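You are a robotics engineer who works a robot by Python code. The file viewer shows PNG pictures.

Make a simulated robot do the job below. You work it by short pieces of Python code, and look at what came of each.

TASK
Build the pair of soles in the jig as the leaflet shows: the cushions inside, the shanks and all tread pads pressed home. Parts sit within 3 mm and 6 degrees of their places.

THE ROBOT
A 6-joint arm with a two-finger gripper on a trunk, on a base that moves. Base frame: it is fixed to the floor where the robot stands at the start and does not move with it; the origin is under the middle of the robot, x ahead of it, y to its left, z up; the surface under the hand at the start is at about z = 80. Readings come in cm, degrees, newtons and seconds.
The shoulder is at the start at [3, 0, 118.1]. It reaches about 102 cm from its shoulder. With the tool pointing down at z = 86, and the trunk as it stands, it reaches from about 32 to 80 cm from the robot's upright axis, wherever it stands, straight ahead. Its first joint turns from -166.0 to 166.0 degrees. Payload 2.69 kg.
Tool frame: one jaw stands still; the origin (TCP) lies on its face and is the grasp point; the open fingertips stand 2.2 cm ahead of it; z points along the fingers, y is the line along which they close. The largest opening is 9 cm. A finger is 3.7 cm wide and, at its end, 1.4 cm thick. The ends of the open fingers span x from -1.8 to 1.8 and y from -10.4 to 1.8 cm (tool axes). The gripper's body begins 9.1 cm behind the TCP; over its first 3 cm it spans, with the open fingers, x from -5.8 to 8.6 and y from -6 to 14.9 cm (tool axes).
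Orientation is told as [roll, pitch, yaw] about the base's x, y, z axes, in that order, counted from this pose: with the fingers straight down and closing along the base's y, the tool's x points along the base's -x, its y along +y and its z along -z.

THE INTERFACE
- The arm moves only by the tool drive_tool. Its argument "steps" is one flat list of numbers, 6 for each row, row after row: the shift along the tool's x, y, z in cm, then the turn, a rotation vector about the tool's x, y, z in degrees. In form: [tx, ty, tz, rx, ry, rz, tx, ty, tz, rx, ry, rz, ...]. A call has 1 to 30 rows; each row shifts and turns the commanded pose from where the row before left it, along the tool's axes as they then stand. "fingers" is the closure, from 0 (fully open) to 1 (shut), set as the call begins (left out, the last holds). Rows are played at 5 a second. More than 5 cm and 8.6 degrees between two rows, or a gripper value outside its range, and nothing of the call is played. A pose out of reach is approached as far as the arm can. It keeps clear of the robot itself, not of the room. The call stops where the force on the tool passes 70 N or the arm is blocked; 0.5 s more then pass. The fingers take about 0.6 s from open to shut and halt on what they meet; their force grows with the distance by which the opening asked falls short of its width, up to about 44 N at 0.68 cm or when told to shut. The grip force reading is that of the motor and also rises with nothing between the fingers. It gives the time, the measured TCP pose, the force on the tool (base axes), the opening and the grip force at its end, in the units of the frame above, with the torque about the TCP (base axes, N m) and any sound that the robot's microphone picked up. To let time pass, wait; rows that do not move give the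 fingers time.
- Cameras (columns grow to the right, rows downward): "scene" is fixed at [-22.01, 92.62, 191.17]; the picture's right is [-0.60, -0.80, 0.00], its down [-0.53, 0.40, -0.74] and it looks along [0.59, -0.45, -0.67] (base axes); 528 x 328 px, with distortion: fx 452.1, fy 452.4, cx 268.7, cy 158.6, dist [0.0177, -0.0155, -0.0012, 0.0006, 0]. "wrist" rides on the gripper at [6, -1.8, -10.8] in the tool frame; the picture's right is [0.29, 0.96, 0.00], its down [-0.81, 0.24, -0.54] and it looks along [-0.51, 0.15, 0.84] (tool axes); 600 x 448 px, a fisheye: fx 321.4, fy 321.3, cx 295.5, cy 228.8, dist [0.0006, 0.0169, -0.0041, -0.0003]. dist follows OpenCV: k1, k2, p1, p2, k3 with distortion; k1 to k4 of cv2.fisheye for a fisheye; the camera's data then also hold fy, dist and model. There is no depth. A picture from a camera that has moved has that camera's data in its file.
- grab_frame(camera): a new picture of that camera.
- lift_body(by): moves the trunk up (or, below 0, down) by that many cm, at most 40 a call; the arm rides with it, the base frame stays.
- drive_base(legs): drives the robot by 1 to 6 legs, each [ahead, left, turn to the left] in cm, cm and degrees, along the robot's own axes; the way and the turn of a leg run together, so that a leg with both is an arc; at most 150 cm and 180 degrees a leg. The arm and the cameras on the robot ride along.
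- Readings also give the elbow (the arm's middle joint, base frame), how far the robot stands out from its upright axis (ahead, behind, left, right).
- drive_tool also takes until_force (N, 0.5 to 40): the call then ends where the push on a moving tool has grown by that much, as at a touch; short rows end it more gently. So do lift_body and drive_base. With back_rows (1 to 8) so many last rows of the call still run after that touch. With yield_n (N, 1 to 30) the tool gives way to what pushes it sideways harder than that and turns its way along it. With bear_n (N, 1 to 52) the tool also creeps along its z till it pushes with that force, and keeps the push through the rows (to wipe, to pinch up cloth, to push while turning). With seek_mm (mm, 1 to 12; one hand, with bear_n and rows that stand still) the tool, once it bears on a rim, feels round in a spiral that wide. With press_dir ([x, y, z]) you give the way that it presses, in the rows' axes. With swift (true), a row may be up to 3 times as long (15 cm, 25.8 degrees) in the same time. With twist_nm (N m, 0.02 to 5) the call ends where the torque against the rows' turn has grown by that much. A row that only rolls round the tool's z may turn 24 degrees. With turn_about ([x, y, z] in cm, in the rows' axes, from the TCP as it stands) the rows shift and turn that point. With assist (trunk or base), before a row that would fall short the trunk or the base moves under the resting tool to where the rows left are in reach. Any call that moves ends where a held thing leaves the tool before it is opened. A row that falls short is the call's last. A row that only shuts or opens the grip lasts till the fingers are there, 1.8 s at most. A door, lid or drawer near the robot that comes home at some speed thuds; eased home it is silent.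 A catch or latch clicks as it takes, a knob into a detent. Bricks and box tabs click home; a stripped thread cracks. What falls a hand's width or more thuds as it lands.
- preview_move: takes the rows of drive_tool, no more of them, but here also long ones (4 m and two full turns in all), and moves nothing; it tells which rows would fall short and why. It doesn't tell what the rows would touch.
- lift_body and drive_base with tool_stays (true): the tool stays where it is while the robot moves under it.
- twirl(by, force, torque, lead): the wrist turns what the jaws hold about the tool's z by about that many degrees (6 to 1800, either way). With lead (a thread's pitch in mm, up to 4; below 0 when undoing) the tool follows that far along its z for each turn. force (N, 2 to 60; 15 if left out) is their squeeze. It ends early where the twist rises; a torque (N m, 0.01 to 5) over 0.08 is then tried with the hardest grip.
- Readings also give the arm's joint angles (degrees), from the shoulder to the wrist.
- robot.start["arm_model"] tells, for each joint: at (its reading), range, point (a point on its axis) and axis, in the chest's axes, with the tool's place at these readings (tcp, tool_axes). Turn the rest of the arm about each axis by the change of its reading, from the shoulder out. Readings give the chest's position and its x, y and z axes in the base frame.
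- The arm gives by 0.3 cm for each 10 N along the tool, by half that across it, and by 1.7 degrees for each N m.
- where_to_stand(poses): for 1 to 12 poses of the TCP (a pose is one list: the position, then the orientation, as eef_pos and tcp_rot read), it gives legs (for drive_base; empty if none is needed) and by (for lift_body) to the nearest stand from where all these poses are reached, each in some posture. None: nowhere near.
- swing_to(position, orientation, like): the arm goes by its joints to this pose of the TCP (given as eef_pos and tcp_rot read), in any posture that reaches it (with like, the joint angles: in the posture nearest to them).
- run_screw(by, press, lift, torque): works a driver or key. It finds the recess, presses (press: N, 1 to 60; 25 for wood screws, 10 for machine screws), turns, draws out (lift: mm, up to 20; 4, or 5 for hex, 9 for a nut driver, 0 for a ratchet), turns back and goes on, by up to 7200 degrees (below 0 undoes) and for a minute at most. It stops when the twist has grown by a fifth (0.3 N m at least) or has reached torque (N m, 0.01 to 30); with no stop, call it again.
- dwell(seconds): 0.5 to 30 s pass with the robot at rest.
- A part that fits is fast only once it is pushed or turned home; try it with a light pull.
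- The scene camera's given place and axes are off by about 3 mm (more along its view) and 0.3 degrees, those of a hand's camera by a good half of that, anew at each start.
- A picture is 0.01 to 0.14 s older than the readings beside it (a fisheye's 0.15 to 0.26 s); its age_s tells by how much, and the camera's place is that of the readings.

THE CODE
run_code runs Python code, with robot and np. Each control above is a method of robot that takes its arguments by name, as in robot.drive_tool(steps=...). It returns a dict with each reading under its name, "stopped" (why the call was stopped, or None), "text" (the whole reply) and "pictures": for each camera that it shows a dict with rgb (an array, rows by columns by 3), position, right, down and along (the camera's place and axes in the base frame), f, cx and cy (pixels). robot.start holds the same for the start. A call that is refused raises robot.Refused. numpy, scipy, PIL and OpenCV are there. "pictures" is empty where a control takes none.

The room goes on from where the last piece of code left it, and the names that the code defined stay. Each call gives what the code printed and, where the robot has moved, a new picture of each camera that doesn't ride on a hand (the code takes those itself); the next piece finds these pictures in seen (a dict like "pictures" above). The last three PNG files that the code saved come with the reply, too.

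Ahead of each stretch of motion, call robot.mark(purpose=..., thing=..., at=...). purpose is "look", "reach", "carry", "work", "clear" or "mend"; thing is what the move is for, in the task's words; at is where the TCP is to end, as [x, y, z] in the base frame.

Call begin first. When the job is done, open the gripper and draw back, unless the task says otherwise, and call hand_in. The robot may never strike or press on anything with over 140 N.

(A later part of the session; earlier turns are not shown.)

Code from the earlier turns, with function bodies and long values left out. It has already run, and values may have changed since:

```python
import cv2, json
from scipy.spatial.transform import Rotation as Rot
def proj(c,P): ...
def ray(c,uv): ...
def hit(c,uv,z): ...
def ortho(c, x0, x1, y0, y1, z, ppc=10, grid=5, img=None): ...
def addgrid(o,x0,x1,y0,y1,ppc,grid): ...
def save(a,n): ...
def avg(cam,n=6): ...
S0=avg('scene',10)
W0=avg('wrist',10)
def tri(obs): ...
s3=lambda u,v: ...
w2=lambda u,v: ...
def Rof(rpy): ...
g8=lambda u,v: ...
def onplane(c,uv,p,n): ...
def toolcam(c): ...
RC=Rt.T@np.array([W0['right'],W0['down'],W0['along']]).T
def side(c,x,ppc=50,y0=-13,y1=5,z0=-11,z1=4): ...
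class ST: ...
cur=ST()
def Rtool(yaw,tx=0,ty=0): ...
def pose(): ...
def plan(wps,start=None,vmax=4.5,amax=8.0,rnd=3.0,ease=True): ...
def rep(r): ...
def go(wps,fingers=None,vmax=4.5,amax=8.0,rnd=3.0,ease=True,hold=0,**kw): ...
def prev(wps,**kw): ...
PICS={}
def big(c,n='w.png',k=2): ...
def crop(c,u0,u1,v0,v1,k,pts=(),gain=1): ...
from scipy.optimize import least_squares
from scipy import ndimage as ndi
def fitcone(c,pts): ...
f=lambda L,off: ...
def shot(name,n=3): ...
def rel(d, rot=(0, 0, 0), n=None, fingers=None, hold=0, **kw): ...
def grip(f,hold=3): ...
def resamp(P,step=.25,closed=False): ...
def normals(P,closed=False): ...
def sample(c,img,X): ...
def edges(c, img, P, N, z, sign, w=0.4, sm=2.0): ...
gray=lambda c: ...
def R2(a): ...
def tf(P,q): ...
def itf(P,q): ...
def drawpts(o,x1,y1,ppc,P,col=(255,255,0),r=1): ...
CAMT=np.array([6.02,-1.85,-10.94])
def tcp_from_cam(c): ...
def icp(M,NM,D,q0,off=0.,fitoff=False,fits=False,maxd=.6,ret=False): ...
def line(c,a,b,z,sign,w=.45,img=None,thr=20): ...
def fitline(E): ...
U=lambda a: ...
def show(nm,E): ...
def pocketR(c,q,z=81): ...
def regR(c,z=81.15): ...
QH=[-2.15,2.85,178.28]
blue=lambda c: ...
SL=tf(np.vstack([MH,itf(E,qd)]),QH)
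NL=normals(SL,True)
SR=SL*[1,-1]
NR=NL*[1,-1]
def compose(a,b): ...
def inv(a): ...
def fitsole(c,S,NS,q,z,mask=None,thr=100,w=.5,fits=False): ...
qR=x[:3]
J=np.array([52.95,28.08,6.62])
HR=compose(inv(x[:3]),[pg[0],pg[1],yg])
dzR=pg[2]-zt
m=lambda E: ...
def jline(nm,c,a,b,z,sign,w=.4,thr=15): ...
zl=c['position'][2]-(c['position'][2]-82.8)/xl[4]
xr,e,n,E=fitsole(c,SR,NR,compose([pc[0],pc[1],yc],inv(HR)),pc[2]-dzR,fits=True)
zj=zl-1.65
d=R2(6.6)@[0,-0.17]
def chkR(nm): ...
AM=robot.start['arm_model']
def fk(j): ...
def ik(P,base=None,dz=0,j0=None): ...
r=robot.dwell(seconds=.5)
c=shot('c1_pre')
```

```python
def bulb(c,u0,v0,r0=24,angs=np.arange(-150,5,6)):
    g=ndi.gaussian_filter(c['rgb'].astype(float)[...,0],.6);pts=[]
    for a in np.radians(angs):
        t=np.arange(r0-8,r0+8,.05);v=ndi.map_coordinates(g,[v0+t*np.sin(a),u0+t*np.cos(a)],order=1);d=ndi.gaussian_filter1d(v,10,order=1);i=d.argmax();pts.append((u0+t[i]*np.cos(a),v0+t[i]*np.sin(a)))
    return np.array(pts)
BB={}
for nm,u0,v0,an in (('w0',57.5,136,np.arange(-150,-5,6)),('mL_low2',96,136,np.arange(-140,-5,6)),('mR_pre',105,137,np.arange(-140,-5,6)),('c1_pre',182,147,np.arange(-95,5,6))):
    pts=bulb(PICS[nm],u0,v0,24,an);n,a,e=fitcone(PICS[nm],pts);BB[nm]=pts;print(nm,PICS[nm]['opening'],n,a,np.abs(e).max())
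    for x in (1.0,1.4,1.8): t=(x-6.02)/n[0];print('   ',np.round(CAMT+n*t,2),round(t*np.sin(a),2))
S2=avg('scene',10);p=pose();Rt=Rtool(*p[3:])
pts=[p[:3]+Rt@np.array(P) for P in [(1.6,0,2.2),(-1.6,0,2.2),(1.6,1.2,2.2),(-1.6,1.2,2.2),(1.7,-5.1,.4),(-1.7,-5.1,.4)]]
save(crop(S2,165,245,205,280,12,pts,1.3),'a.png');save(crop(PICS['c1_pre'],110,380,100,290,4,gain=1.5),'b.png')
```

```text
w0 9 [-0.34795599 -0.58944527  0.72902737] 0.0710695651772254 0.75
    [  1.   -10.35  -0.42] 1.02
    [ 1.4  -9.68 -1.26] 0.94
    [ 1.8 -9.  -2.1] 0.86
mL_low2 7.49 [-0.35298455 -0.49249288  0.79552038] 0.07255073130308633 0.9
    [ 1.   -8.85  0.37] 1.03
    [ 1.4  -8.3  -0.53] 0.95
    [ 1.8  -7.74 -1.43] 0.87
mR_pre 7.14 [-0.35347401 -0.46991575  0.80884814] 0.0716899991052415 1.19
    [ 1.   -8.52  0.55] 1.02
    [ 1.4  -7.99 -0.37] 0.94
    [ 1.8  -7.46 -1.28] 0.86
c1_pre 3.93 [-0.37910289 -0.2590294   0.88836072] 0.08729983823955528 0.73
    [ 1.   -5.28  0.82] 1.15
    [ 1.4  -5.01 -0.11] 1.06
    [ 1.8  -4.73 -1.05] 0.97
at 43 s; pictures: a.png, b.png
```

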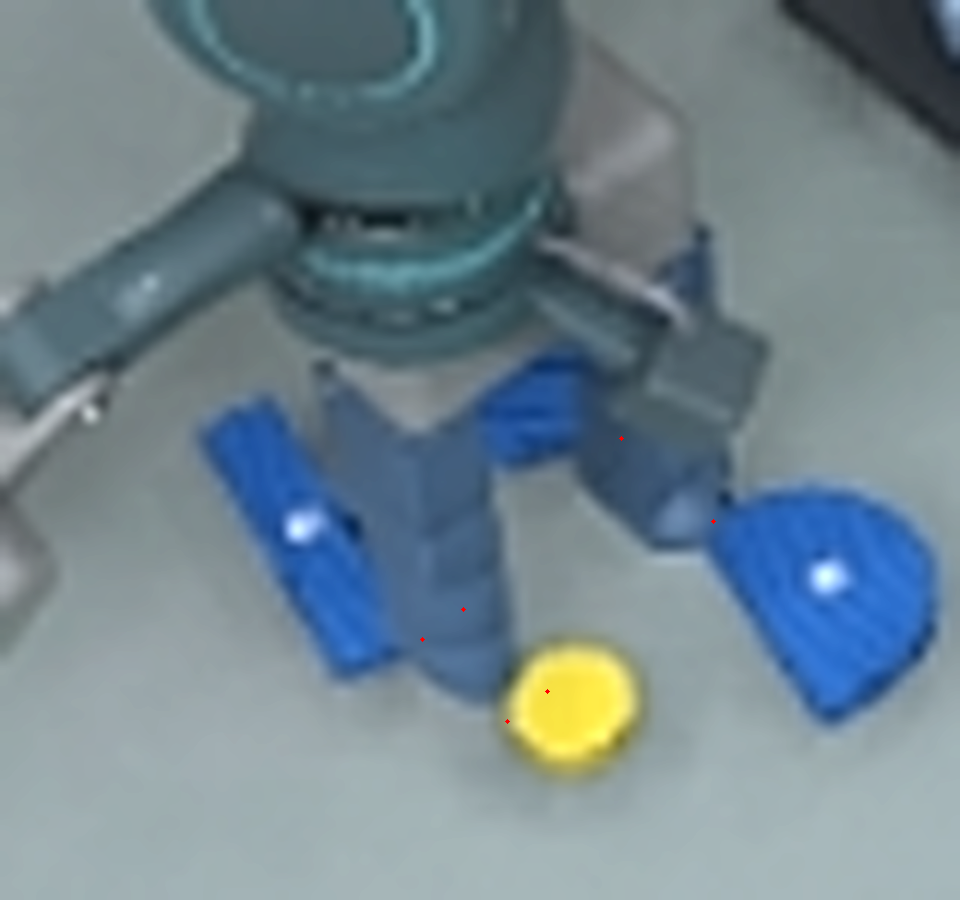

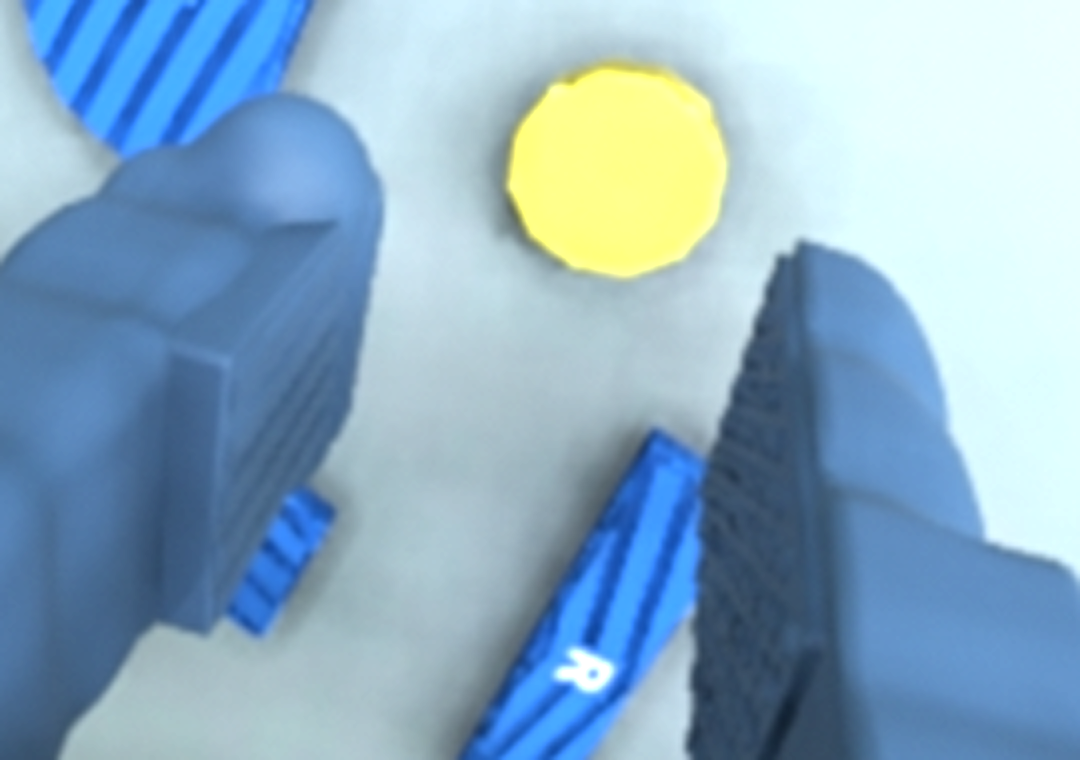

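```python
def yel(c): r=c['rgb'].astype(float);return (r[...,0]+r[...,1])/2-r[...,2]
def circ(cx,cy,r,n=48):
    a=np.arange(n)*2*np.pi/n;N=np.c_[np.cos(a),np.sin(a)];return np.array([cx,cy])+r*N,N
def fitcirc(E):
    s=least_squares(lambda v:np.hypot(E[:,0]-v[0],E[:,1]-v[1])-v[2],np.r_[E.mean(0),1.5],loss='soft_l1',f_scale=.03);return s.x,np.median(np.abs(s.fun))
c=PICS['c1_pre'];P,N=circ(49.5,59,1.45);E,s,t=edges(c,c['rgb'][...,0].astype(float),P,N,80.8,-1,.5);cc,e=fitcirc(E[s>100]);print(cc,e,tcp_from_cam(c))
def tcp_of(tip,yaw,tx=0,ty=0): return np.r_[np.array(tip,float)-Rtool(yaw,tx,ty)@[0,0,2.2],yaw,tx,ty]
def tip_of(p=None):
    p=pose() if p is None else p;return p[:3]+Rtool(*p[3:])@[0,0,2.2]
def camoff(c): return np.r_[c['pose'][:3]-tcp_from_cam(c)[0]]
off=camoff(c)*.5
tp=tf([[0,cc[2]+.3]],[cc[0],cc[1],6.6])[0]+off[:2]
r=go([tcp_of([tp[0],tp[1],80.9],6.6,-8)],vmax=2.5)
r=rel([0,0,-1.3],n=6,until_force=4);print(tip_of())
r=robot.dwell(seconds=.5);cur.r=r;rep(r);print(tip_of())
c=shot('c1_low'); big(c,'a.png');print(tcp_from_cam(c))
```

```text
[49.14583377 58.65471306  1.47928667] 0.01544664598199419 (array([49.35247142, 60.71602275, 86.91085216]), np.float64(6.871436783356891))
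t 44.0 pose [48.87 60.07 83.07  6.27 -7.9   0.4 ] F [-0.1, 0.0, 0.3] M [-0.01, 0.01, 0.01] open 3.93 0.1 j [-40.5, 33.7, 0.0, 114.8, 14.7, 27.8, 21.4] stop None
   >> joints allow a turn about the tool's z of: [150.0, -190.0]
t 45.5 pose [49.01 60.12 82.5   6.29 -8.    0.2 ] F [-1.2, -0.1, 0.9] M [-0.04, 0.02, -0.04] open 3.93 0.1 j [-40.5, 34.4, 0.0, 114.8, 14.7, 27.0, 21.4] stop stopped in row 5: the force on the tool changed by as much as was asked; the commanded pose now lies on the row's line, as far along as the tool got
   >> joints allow a turn about the tool's z of: [150.0, -190.0]
   >> stopped in row 5: the force on the tool changed by as much as was asked; the commanded pose now lies on the row's line, as far along as the tool got
[48.96884269 60.42349729 80.32142352]
t 46.0 pose [49.01 60.13 82.49  6.29 -8.    0.2 ] F [-1.0, 0.0, 1.5] M [-0.01, 0.0, -0.04] open 3.93 0.0 j [-40.5, 34.4, 0.0, 114.8, 14.6, 27.0, 21.6] stop None
   >> mean force: [-0.72, 0.02, 0.96]
[48.96884269 60.43349729 80.31142352]
(array([49.12915034, 60.17867135, 82.48518113]), np.float64(6.139976442923832))
at 46 s; pictures: scene, a.png
```

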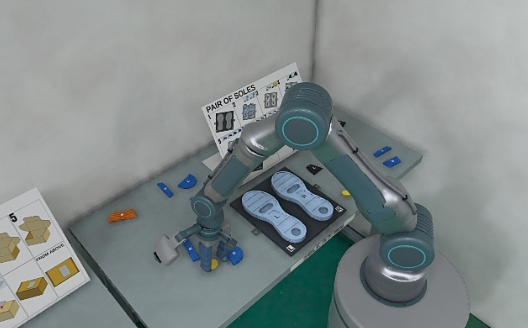

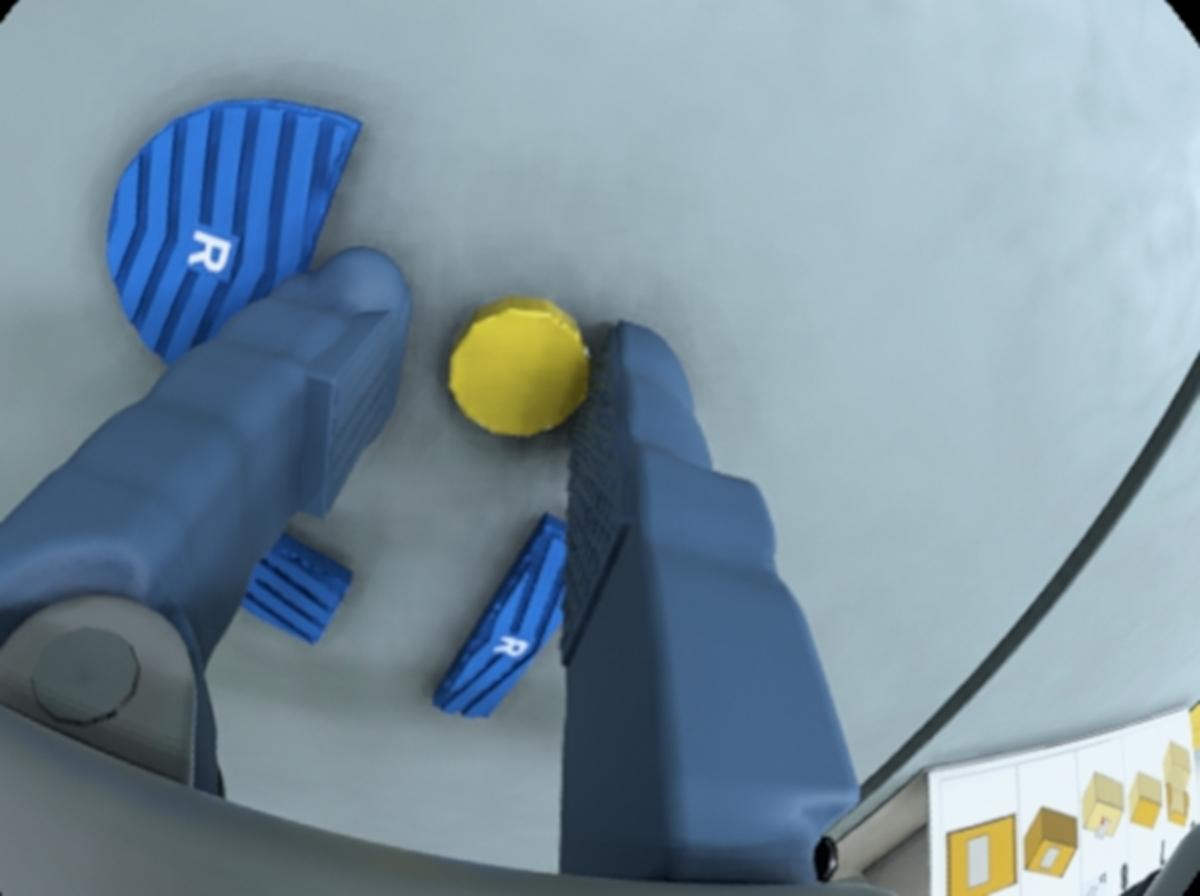

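```python
c=PICS['c1_low'];P,N=circ(49.3,58.7,1.48);E,s,t=edges(c,yel(c),P,N,80.8,-1,.4);ok=(s>100)&(N[:,0]>0);print(fitcirc(E[ok]))
grip(1-2.55/9,4)
c=shot('c1_grip')
robot.mark(purpose='carry',thing='round cushion',at=[43,34.5,85])
r=rel([0,0,4.5],n=3,hold=2)
c2=shot('c1_up');save(np.hstack([crop(k,130,370,100,300,3) for k in (c,c2)]),'a.png')
```

```text
(array([49.25053813, 58.77467524,  1.50651321]), np.float64(0.009265957425451665))
t 47.2 pose [48.94 60.09 82.54  6.2  -8.2  -0.  ] F [0.6, 0.0, -0.3] M [-0.01, 0.02, 0.03] open 2.8 16.5 j [-40.5, 34.2, 0.0, 115.2, 15.0, 26.5, 21.1] stop None
   >> mean force: [-0.15, 0.16, 0.64]
   >> joints allow a turn about the tool's z of: [150.0, -190.0]
t 48.4 pose [48.85 60.05 86.87  6.2  -8.2  -0.  ] F [0.9, 0.1, 0.2] M [0.01, -0.05, 0.02] open 2.8 17.0 j [-40.6, 29.2, 0.0, 114.6, 12.6, 32.0, 24.0] stop None
   >> mean force: [-0.1, 0.02, 0.19]
   >> joints allow a turn about the tool's z of: [150.0, -190.0]
at 48 s; pictures: scene, a.png
```

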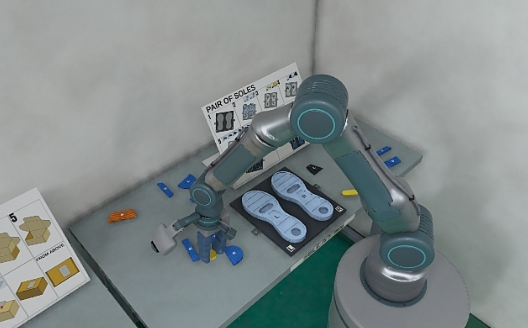

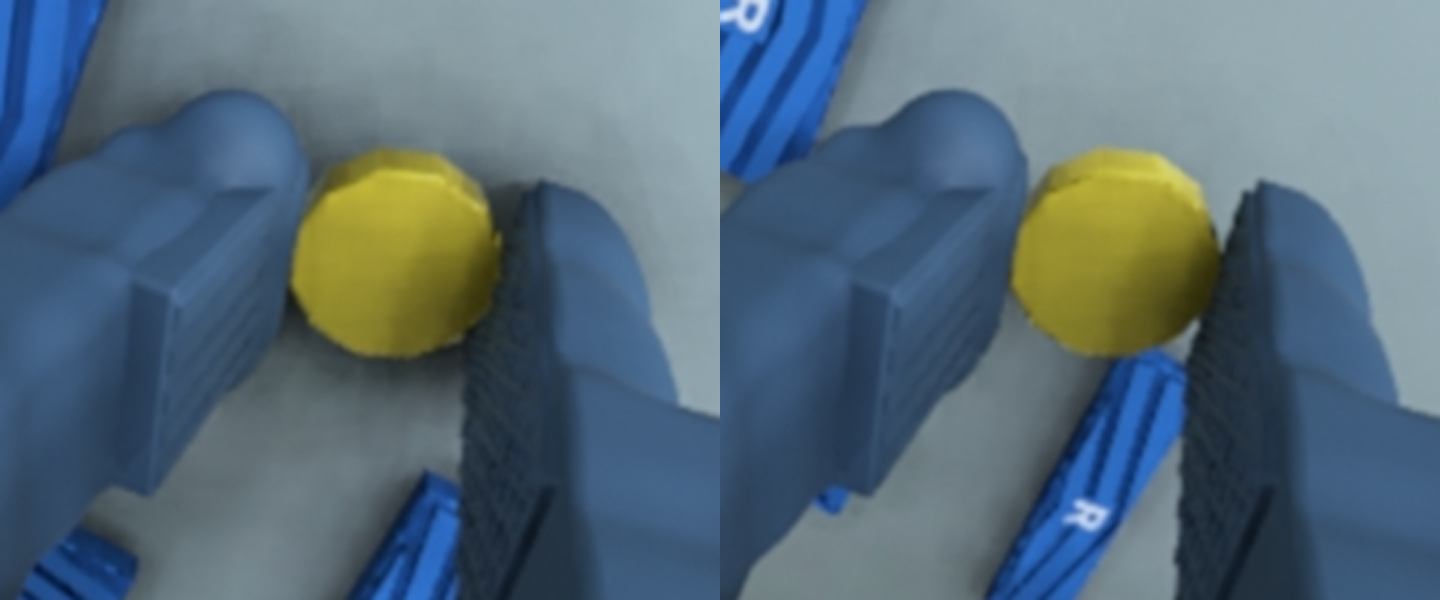

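```python
def orthoq(c,q,z,u0,u1,v0,v1,ppc=50,mirror=False,grid=1,gain=1):
    us=u1-(np.arange(int((u1-u0)*ppc))+.5)/ppc; vs=v1-(np.arange(int((v1-v0)*ppc))+.5)/ppc
    A,B=np.meshgrid(us,vs,indexing='ij');XY=tf(np.stack([A,-B if mirror else B],-1),q)
    uv=proj(c,np.concatenate([XY,np.full(A.shape+(1,),z)],-1)).astype(np.float32)
    o=cv2.remap(c['rgb'],uv[...,0],uv[...,1],cv2.INTER_CUBIC);o=np.clip(o*float(gain),0,255).astype(np.uint8)
    return addgrid(o,u0,u1,v0,v1,ppc,grid) if grid else o
def solefit(c,side_,q,z,mask=None):
    S,NS=(SL,NL) if side_=='L' else (SR,NR)
    x,e,n,E=fitsole(c,S,NS,q,z,mask=mask,fits=True);zz=c['position'][2]-(c['position'][2]-z)/x[4]
    x,e,n,E=fitsole(c,S,NS,x[:3],zz,mask=mask,w=.3);return x[:3],zz,e,n
V={}
V['mL_grip']=solefit(PICS['mL_grip'],'L',compose([59.495,-7.121,95.43],inv(QH)),82.28)
V['mL_done']=solefit(PICS['mL_done'],'L',J,82.8)
V['mR_pre']=solefit(PICS['mR_pre'],'R',qR,82.25)
V['mR_grip']=solefit(PICS['mR_grip'],'R',[63.68,66.33,104.27],82.2)
V['mR_done']=solefit(PICS['mR_done'],'R',J,82.8)
print(solefit(PICS['mR_done'],'L',J,82.8))
for k in V: print(k,V[k])
save(np.hstack([orthoq(PICS[k],V[k][0],V[k][1],-13.2,1.5,.5,11.5,55,k[1]=='R') for k in ('mL_grip','mR_grip','mR_pre')]),'a.png')
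save(np.hstack([orthoq(PICS[k],V[k][0],V[k][1],-1,13,.5,11.5,55,k[1]=='R') for k in ('mL_grip','mL_done','mR_pre')]),'b.png')
```

```text
(array([52.93 , 27.894,  6.691]), np.float64(82.94254473161034), 0.016, 244)
mL_grip (array([ 56.933,  -9.601, -82.86 ]), np.float64(82.28), 0.008, 206)
mL_done (array([52.976, 27.995,  6.592]), np.float64(82.8), 0.016, 276)
mR_pre (array([ 64.083,  66.218, 104.641]), np.float64(82.38025844930418), 0.02, 234)
mR_grip (array([ 63.685,  66.318, 104.281]), np.float64(82.2), 0.023, 220)
mR_done (array([52.877, 27.817,  6.914]), np.float64(82.91890547263681), 0.024, 216)
at 48 s; pictures: a.png, b.png
```

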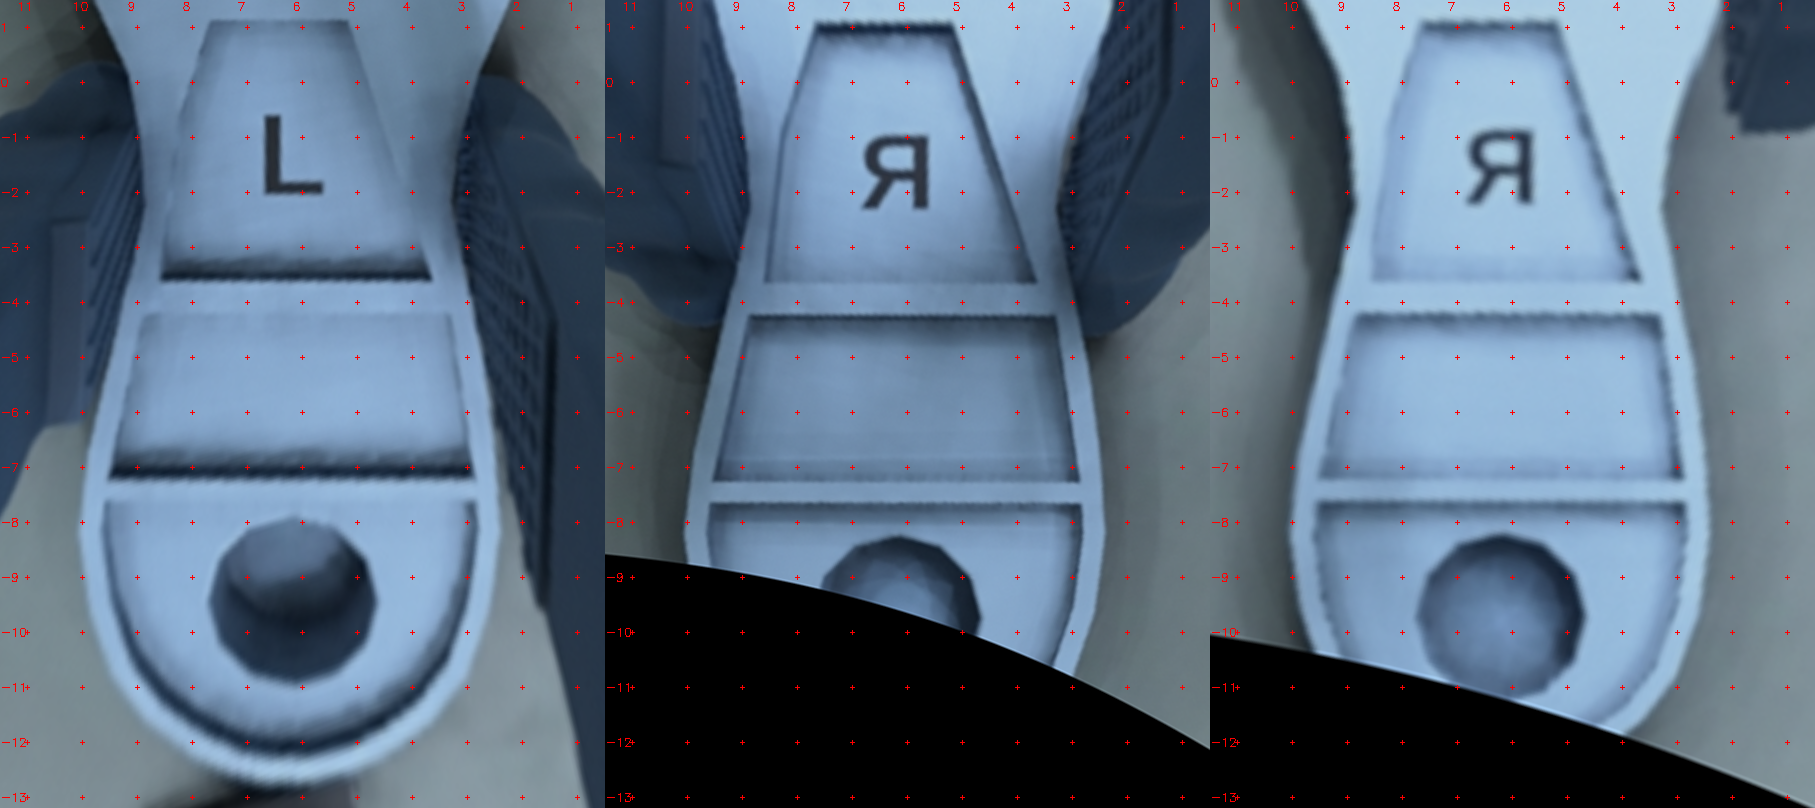

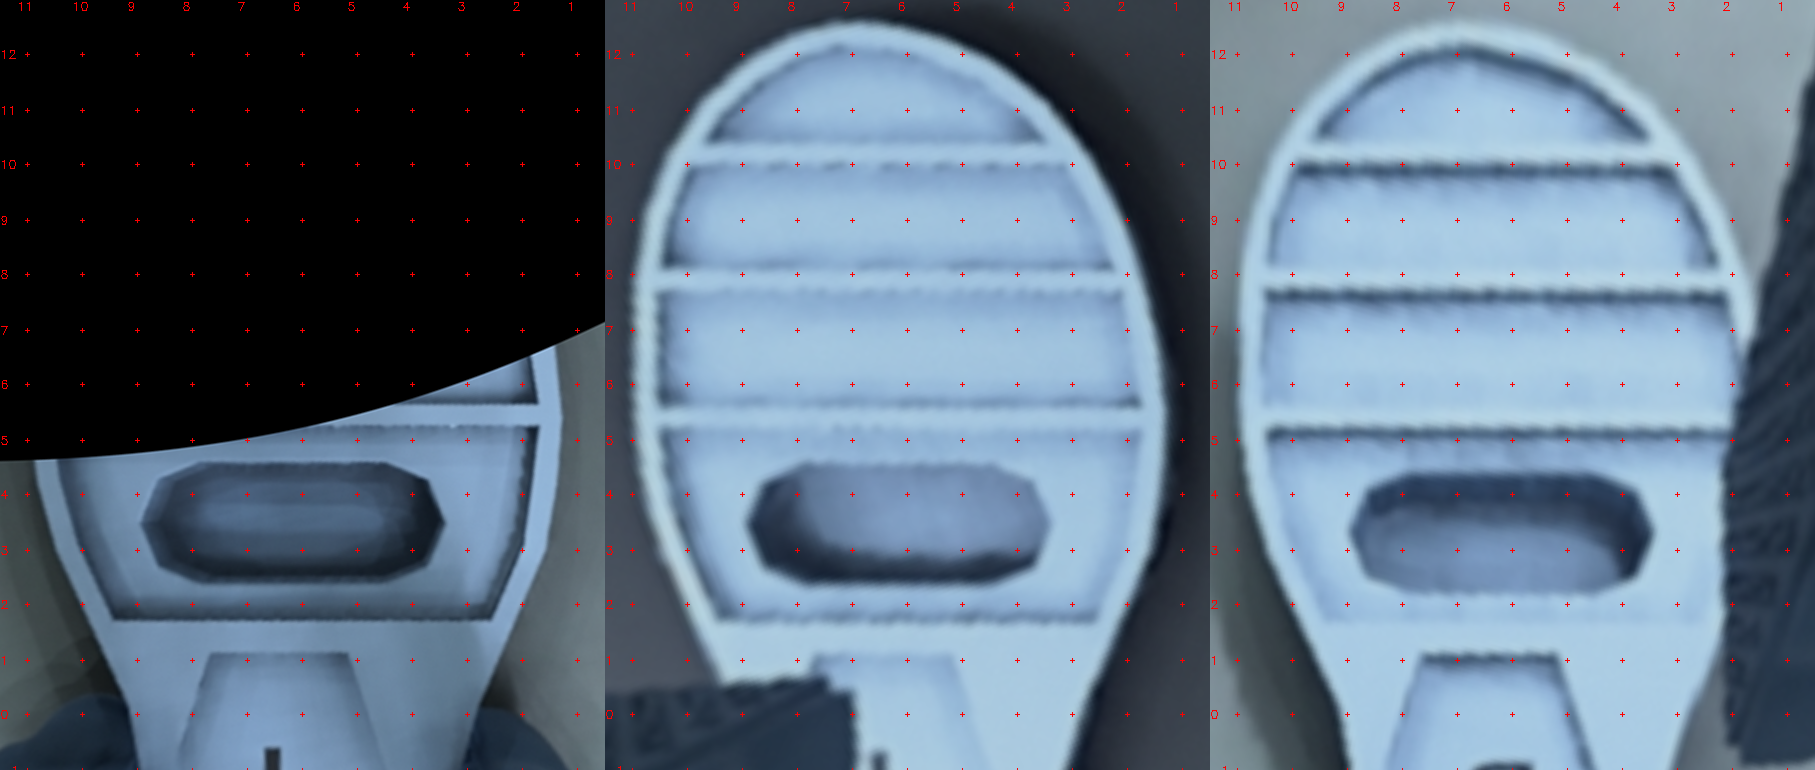

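```python
BIAS=np.array([.15,0,-.13])
def camR(c): return np.array([c['right'],c['down'],c['along']]).T
def fuse(c):
    if 'raw' not in c:
        c['raw']=np.array(c['position']);c['position']=c['raw']+.5*(c['pose'][:3]+BIAS-tcp_from_cam(c)[0])
    return c
_shot=shot
def shot(name,n=3): return fuse(_shot(name,n))
def poly(Vs,step=.1,trim=.12):
    Vs=np.array(Vs,float);a=(Vs[:,0]*np.roll(Vs[:,1],-1)-Vs[:,1]*np.roll(Vs[:,0],-1)).sum()
    if a<0: Vs=Vs[::-1]
    P=[];N=[]
    for p,q in zip(Vs,np.roll(Vs,-1,0)):
        L=np.linalg.norm(q-p);d=(q-p)/L;t=np.linspace(trim,L-trim,max(1,int((L-2*trim)/step)+1)) if L>2*trim else np.array([L/2])
        P.append(p+d*t[:,None]);N.append(np.tile([d[1],-d[0]],(len(t),1)))
    return np.vstack(P),np.vstack(N)
c=fuse(PICS['c1_grip']);P,N=circ(49.2,58.85,1.47,144);E,s,t=edges(c,yel(c),P,N,80.9,-1,.35,sm=1);ok=N[:,0]>-.1
cc,e=fitcirc(E[ok]);d=E[ok]-cc[:2];a=np.arctan2(d[:,1],d[:,0]);rr=np.hypot(*d.T)-cc[2];ph=np.degrees(np.angle((rr*np.exp(12j*a)).sum()))/12;print(cc,e,ph)
ROUND=1.5*np.c_[np.cos(np.arange(12)*np.pi/6),np.sin(np.arange(12)*np.pi/6)]
x,e,n=icp(*poly(ROUND,.05,.05),E[ok],[cc[0],cc[1],ph],fitoff=True);print(x,e,n)
o=ortho(c,46.5,52,55.5,62,80.9,100,1);drawpts(o,52,62,100,tf(ROUND*(1+x[3]/1.45),x[:3]),(255,0,0),2);save(o,'a.png');qc=x[:3]
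```

```text
[49.15224668 58.80849867  1.47368795] 0.01062057062250732 -2.903888462559912
[49.156 58.807 -3.79   0.006  1.   ] 0.011 77
at 48 s; pictures: a.png
```

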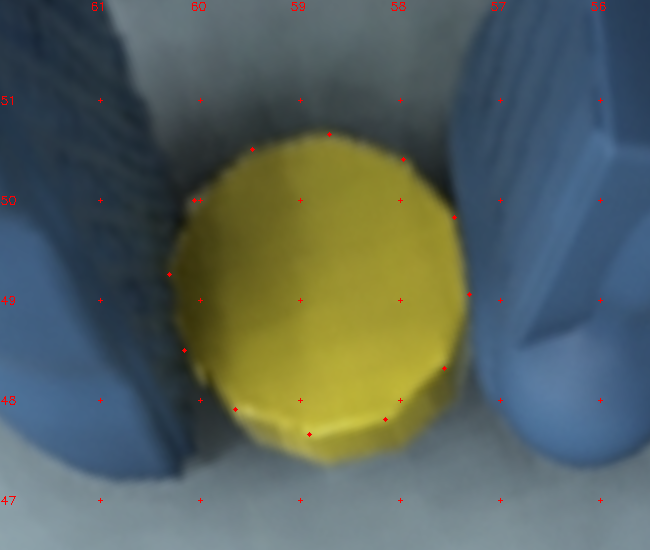

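```python
class H: pass
def take(c,q,zb=80.0):
    Rp=Rot.from_euler('z',q[2],degrees=True).as_matrix();Rc=camR(c)
    H.R=Rc.T@Rp;H.p=Rc.T@(np.r_[q[:2],zb]-c['position']);H.ref=c
def held(c):
    Rc=camR(c);return c['position']+Rc@H.p,Rc@H.R
def heldq(c):
    p,R=held(c);return np.r_[p[:2],np.degrees(np.arctan2(R[1,0]-R[0,1],R[0,0]+R[1,1]))],p[2]
def hand_for(q,zb,tx,ty=0,near=None):
    # tool pose (readings frame) that puts the held part's origin at q,zb
    pt=RC@H.p+CAMT;Rp=RC@H.R
    R=Rtool(0,tx,ty)@Rp;y0=np.degrees(np.arctan2(R[1,0]-R[0,1],R[0,0]+R[1,1]));yaw=q[2]-y0
    yaw+=360*round(((cur.yaw if near is None else near)-yaw)/360)
    return np.r_[np.r_[q[:2],zb]-Rtool(yaw,tx,ty)@pt-BIAS,yaw,tx,ty]
def up(p,dz): p=np.array(p,float);p[2]+=dz;return p
c=PICS['c1_grip'];cam=c['position'];k=(cam[2]-81.0)/(cam[2]-80.9);qc=np.r_[cam[:2]+(qc[:2]-cam[:2])*k,qc[2]]
take(c,qc)
QS={'L':np.array([53.03,28.03,6.58]),'R':np.array([53.08,27.97,6.6])}
def place(sd,q): q=np.array(q,float);return q if sd=='L' else q*[1,-1,-1]
WELL_R=[-9.72,6.19,0];WELL_O=[3.5,6.17,0]
T=hand_for(compose(QS['L'],WELL_R),83.25,-8);print(T,ik(T))
r=go([up(pose(),2),up(T,4),T],hold=2,rnd=4)
c=shot('c1_hov');big(c,'a.png')
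qs,zs,e,n=solefit(c,'L',QS['L'],82.8);print(qs,zs,e,n);qh,zh=heldq(c);print(compose(inv(qs),qh),zh-zs)
save(orthoq(c,qs,zs-.25,-13.5,-5,1,12,90),'b.png')
```

```text
[42.2173205  34.38337475 85.77404    16.61119713 -8.          0.        ] (array([-10.7,  15.9, 143.8,  21.6,  22.5, -26. ]), 0.0)
t 51.3 pose [42.27 34.3  85.89 16.49 -8.    0.2 ] F [0.1, -0.2, -0.6] M [0.0, 0.01, 0.01] open 2.8 16.8 j [-11.2, 15.4, 0.0, 143.9, 21.0, 22.8, -24.7] stop None
   >> mean force: [0.11, 0.37, -0.12]
   >> joints allow a turn about the tool's z of: [190.0, -150.0]
[53.015 27.908  6.686] 82.69053504029193 0.023 212
[-9.71559687  6.25511537 -0.24452243] 0.6929186301690748
at 51 s; pictures: scene, a.png, b.png
```

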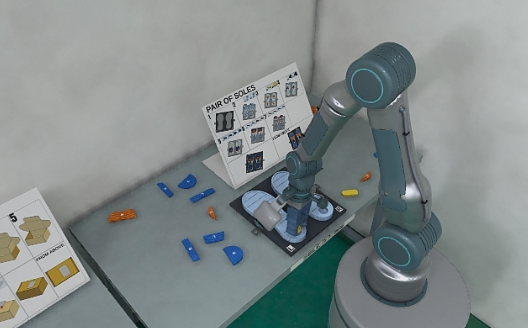

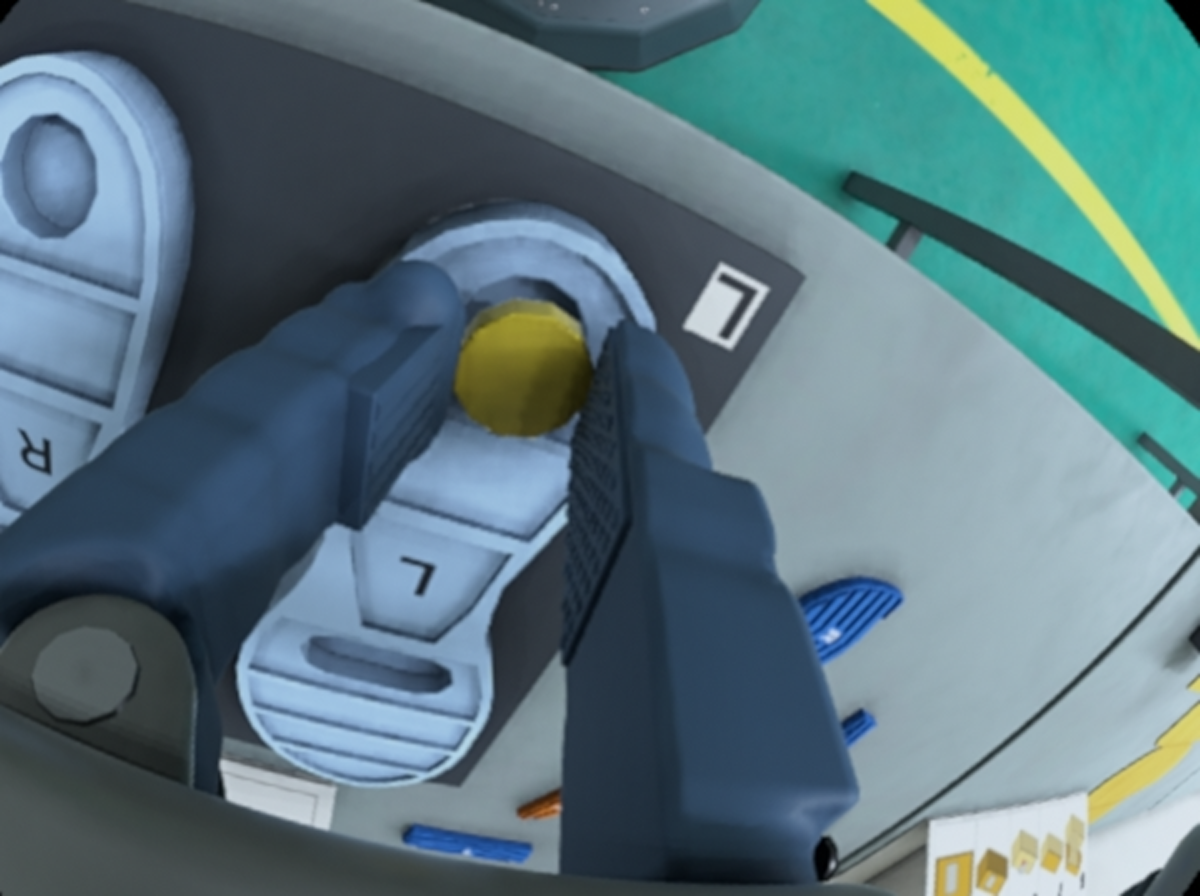

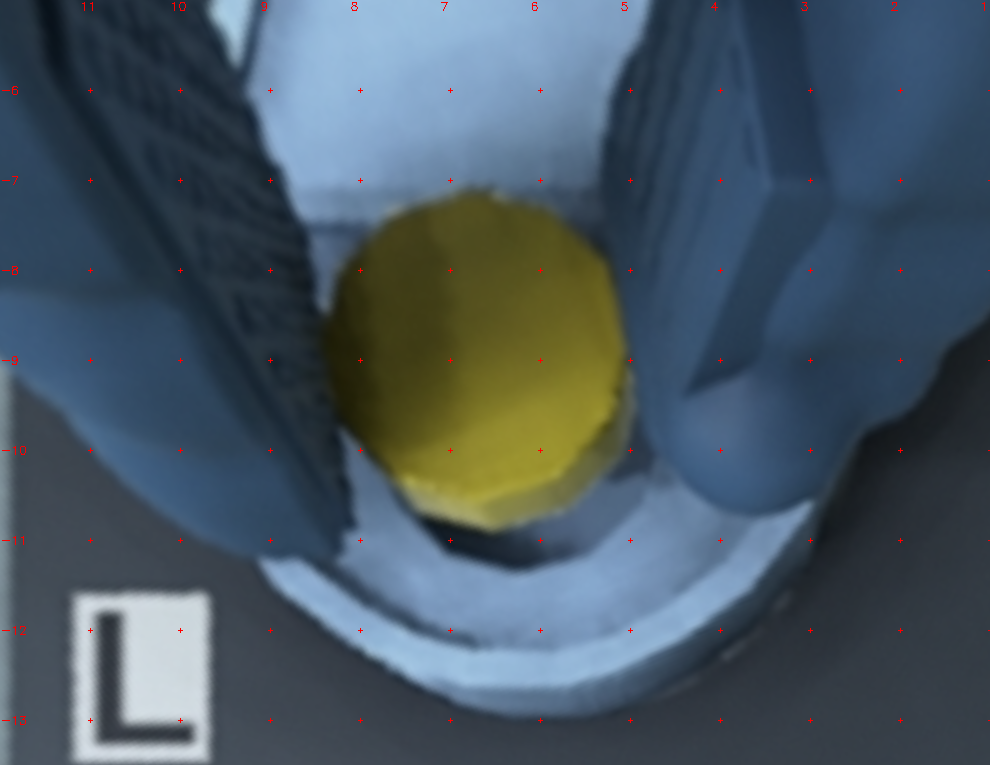

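```python
def status(nm,sd,tgt,box=None,zoff=-.25,mask=None):
    c=shot(nm);qs,zs,e,n=solefit(c,sd,QS[sd],82.8,mask);qh,zh=heldq(c);rq=compose(inv(qs),qh);rq[2]=(rq[2]-tgt[2]+180)%360-180+tgt[2]
    p,R=held(c);print('sole',qs,round(zs,2),e,n,'| part',np.round(rq,3),'err',np.round(rq-tgt,3),'bottom over rim',round(zh-zs,2),'part tilt',np.round(np.degrees(R[2,:2]),1))
    if box is not None: save(orthoq(c,qs,zs+zoff,*box,80,gain=1.2),'b.png')
    return c,qs,zs,rq-tgt,zh-zs
d=R2(6.6)@[-.02,-.05]
r=rel([d[0],d[1],-.4],n=1)
r=rel([0,0,-1.0],n=6,until_force=3,hold=2)
st_=status('c1_in','L',np.array(WELL_R),(-13.5,-6,1.5,11))
```

```text
t 52.0 pose [42.19 34.22 85.57 16.49 -8.1   0.2 ] F [-0.4, -1.1, 0.2] M [0.0, -0.01, -0.01] open 2.8 16.8 j [-11.1, 16.0, 0.0, 143.9, 21.5, 22.3, -25.4] stop None
   >> joints allow a turn about the tool's z of: [200.0, -140.0]
t 53.6 pose [42.25 34.35 84.91 16.39 -8.    0.1 ] F [0.6, 0.4, 0.5] M [-0.01, 0.03, -0.01] open 2.8 16.5 j [-11.3, 17.2, 0.0, 144.1, 22.8, 21.0, -26.7] stop stopped in row 6: the force on the tool changed by as much as was asked; the commanded pose now lies on the row's line, as far along as the tool got
   >> joints allow a turn about the tool's z of: [200.0, -140.0]
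   >> stopped in row 6: the force on the tool changed by as much as was asked; the commanded pose now lies on the row's line, as far along as the tool got
sole [53.035 27.878  6.633] 82.84 0.023 220 | part [-9.654  6.356 -0.237] err [ 0.066  0.166 -0.237] bottom over rim -0.48 part tilt [-0.1 -0.2]
at 54 s; pictures: scene, b.png
```

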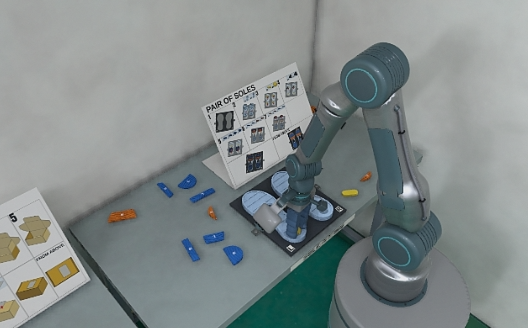

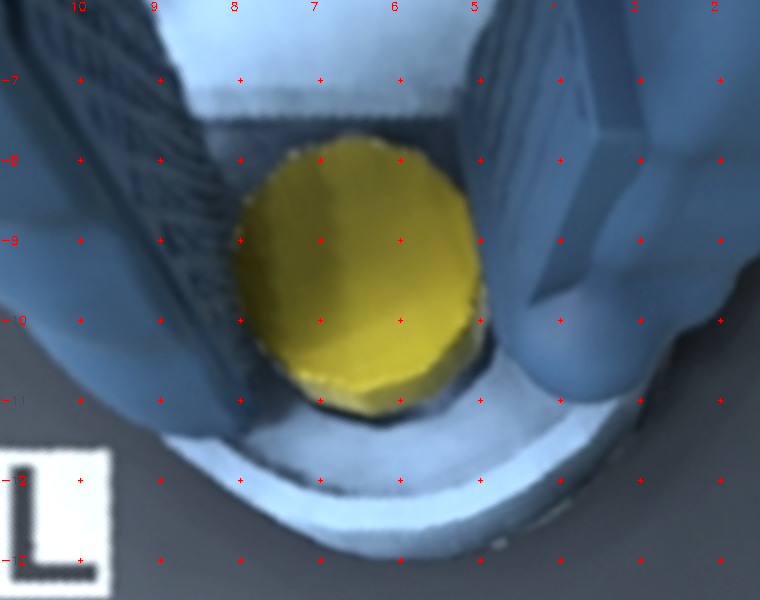

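```python
d=R2(6.6)@[-.04,-.13]
r=rel([d[0],d[1],0],n=1)
r=rel([0,0,-.5],n=3,until_force=3,hold=2)
st_=status('c1_in2','L',np.array(WELL_R),(-13.5,-6,1.5,11))
```

```text
t 54.1 pose [42.28 34.31 84.78 16.49 -8.1   0.1 ] F [-0.2, 0.4, 0.2] M [0.02, 0.03, -0.01] open 2.8 16.6 j [-11.0, 17.2, 0.0, 144.1, 22.9, 21.0, -27.1] stop None
   >> joints allow a turn about the tool's z of: [200.0, -140.0]
t 55.1 pose [42.2  34.25 84.72 16.49 -8.    0.1 ] F [-0.6, 0.1, 0.8] M [0.04, -0.01, -0.01] open 2.8 17.1 j [-11.0, 17.3, 0.0, 144.1, 22.9, 20.9, -27.0] stop stopped in row 3: the force on the tool changed by as much as was asked; the commanded pose now lies on the row's line, as far along as the tool got
   >> joints allow a turn about the tool's z of: [200.0, -140.0]
   >> stopped in row 3: the force on the tool changed by as much as was asked; the commanded pose now lies on the row's line, as far along as the tool got
sole [53.034 27.905  6.63 ] 82.76 0.023 214 | part [-9.739  6.212 -0.226] err [-0.019  0.022 -0.226] bottom over rim -0.5 part tilt [-0.2 -0.2]
at 55 s; pictures: scene, b.png
```

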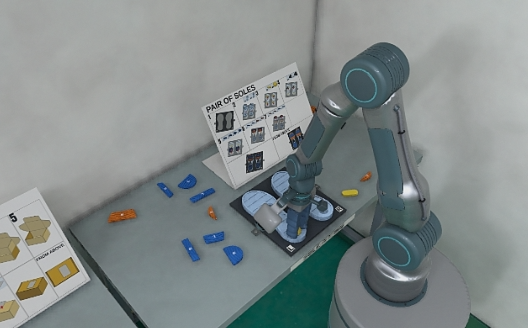

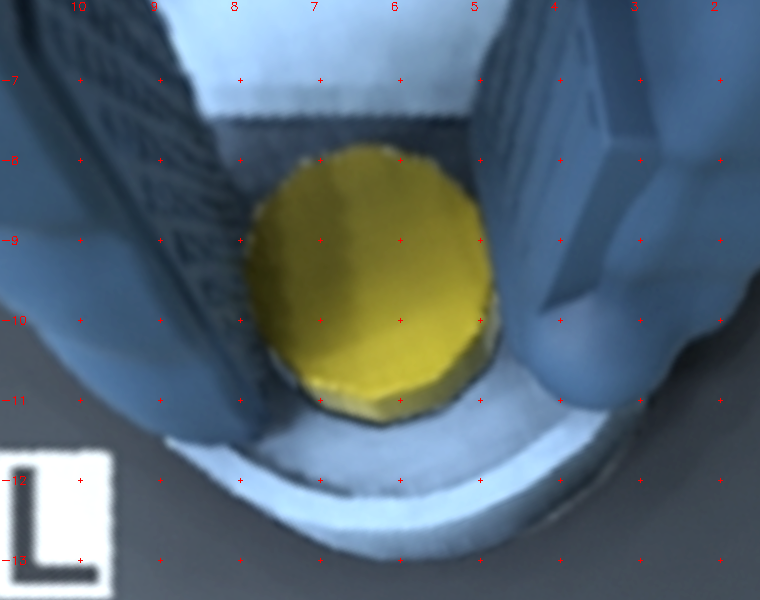

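```python
fo=lambda w:1-w/9
robot.mark(purpose='clear',thing='round cushion',at=[42.5,34,89])
grip(fo(3.3),2)
r=go([up(pose(),2.5),[44,32,91,25,-8]],hold=2,rnd=2)
c=shot('c1_done');qs,zs,e,n=solefit(c,'L',QS['L'],82.8);save(orthoq(c,qs,zs-.25,-13.5,-6,1.5,11,80),'a.png')
robot.mark(purpose='reach',thing='oblong cushion',at=[44.6,7.3,82.5])
tp=tf([[0,1.4]],[45.7,6.8,63])[0]
T=tcp_of([tp[0],tp[1],84.5],63,-9);print(ik(T))
r=go([up(T,4),T],fingers=fo(3.2),hold=2)
c=shot('c2_pre');save(ortho(c,40,52,0,13,81,60,1),'b.png')
```

```text
t 55.9 pose [42.14 34.34 84.83 16.39 -8.    0.2 ] F [-0.6, 2.7, 2.6] M [-0.1, 0.03, -0.03] open 3.2 0.1 j [-11.2, 17.1, 0.0, 144.1, 22.5, 21.1, -26.4] stop None
   >> mean force: [-0.41, 1.46, 2.41]
   >> joints allow a turn about the tool's z of: [200.0, -140.0]
t 57.0 pose [44.12 31.87 91.02 25.19 -7.9   0.1 ] F [0.6, -1.4, -0.5] M [-0.01, -0.03, 0.02] open 3.27 0.0 j [-6.5, 9.4, 0.0, 139.0, 13.3, 34.9, -29.7] stop None
   >> mean force: [0.19, -0.9, -0.01]
   >> joints allow a turn about the tool's z of: [200.0, -140.0]
(array([ 28.4,  22.7, 128.3,  -0.3,  38. , -91.2]), 0.0)
t 59.7 pose [44.84  7.34 86.47 62.92 -8.9  -0.3 ] F [0.2, -0.9, -0.2] M [-0.03, 0.01, -0.01] open 3.27 0.1 j [28.6, 22.4, 0.0, 128.9, 0.0, 37.4, -91.5] stop None
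   >> mean force: [0.08, 0.05, -0.22]
   >> joints allow a turn about the tool's z of: [260.0, -80.0]
at 60 s; pictures: scene, a.png, b.png
```

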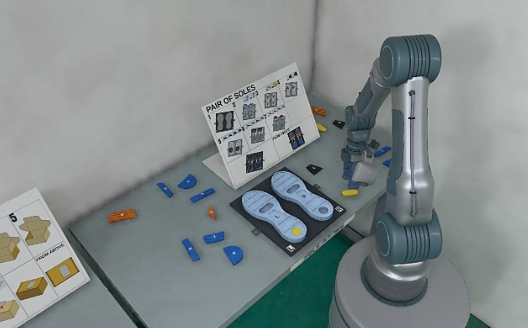

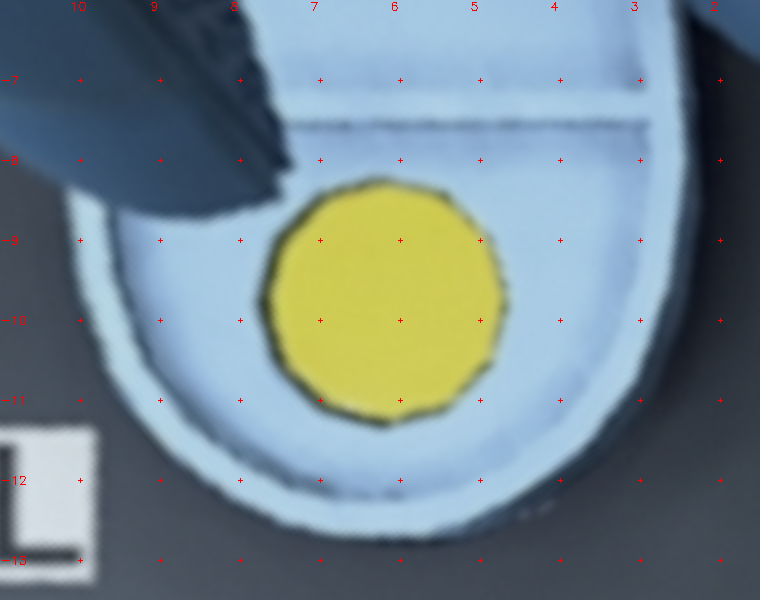

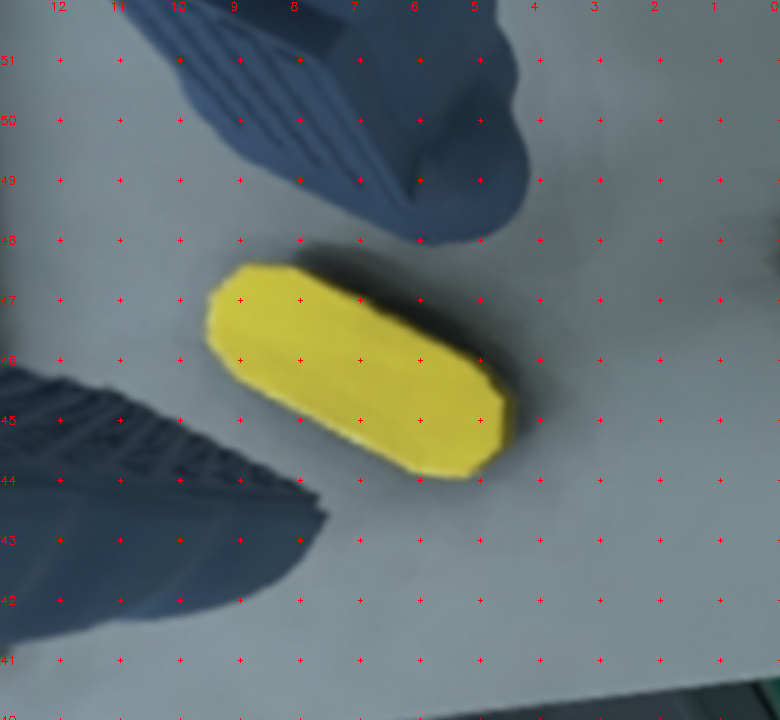

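```python
def stadium(a,r):
    t=np.radians([-90,-45,0,45,90]);h=np.c_[a+r*np.cos(t),r*np.sin(t)];return np.vstack([h,-h])
def fitpart(c,Vs,q,z,img,thr=60,w=.5,far=-.05,fitoff=False,mask=None,off=0.,fits=False):
    M,NM=poly(Vs,.08,.1);q=np.array(q,float)
    for ww in (w,.25,.15):
        P=tf(M+off*NM,q);N=NM@R2(q[2]).T;E,s,t=edges(c,img,P,N,z,-1,ww,sm=1.5)
        v=P-np.array(c['position'])[:2];ok=(s>thr)&((N*v).sum(1)/(c['position'][2]-z)>far)
        if mask is not None: ok&=mask(E)
        x,e,n=icp(M,NM,E[ok],q,off,fitoff=fitoff,fits=fits);q=x[:3];off=x[3]
    return x,e,n,E[ok]
def over(c,Vs,q,z,name='a.png',h=4.5,ppc=70,E=None,gain=1.3,th=None):
    x0_,x1,y0,y1=q[0]-h,q[0]+h,q[1]-h,q[1]+h;o=ortho(c,x0_,x1,y0,y1,z,ppc,0);o=np.clip(o*gain,0,255).astype(np.uint8)
    drawpts(o,x1,y1,ppc,resamp(tf(Vs,q),.15,True),(255,0,0),1)
    if th:
        cam=c['position'];k=(cam[2]-z)/(cam[2]-z+th);drawpts(o,x1,y1,ppc,cam[:2]+(resamp(tf(Vs,q),.15,True)-cam[:2])*k,(0,255,0),1)
    if E is not None: drawpts(o,x1,y1,ppc,E,(255,255,255),1)
    if name: save(o,name)
    return o
OBL=stadium(1.65,1.06)
c=PICS['c2_pre'];x,e,n,E=fitpart(c,OBL,[45.8,7.05,63],81.0,yel(c),far=-1,fitoff=True);print(x,e,n);over(c,OBL,x[:3],81,E=E,th=1.0)
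q2=x[:3]
def pick_down(q,half,yaw,tx,gap=.25,ztip=80.75,shift=0.):
    tp=tf([[shift,half+gap]],[q[0],q[1],yaw])[0]
    T=tcp_of(np.r_[tp,ztip]-BIAS*[1,1,0],yaw,tx);S=pose();S[:3]=tcp_from_cam(PICS[list(PICS)[-1]])[0]-BIAS
    return T,S
def goS(wps,S,**kw):
    global pose
    _p=pose;first=[True]
    rows,Q=plan(wps,start=S,vmax=kw.pop('vmax',2.5),rnd=kw.pop('rnd',1.5));hold=kw.pop('hold',0)
    if hold: rows=np.vstack([rows,np.zeros((hold,6))])
    r=robot.drive_tool(steps=[float(v) for v in rows.ravel()],**kw);cur.r=r;cur.yaw=Q[-1][3];rep(r);return r
```

```text
[45.822  7.052 61.912 -0.002  1.   ] 0.015 142
at 60 s; pictures: a.png
```

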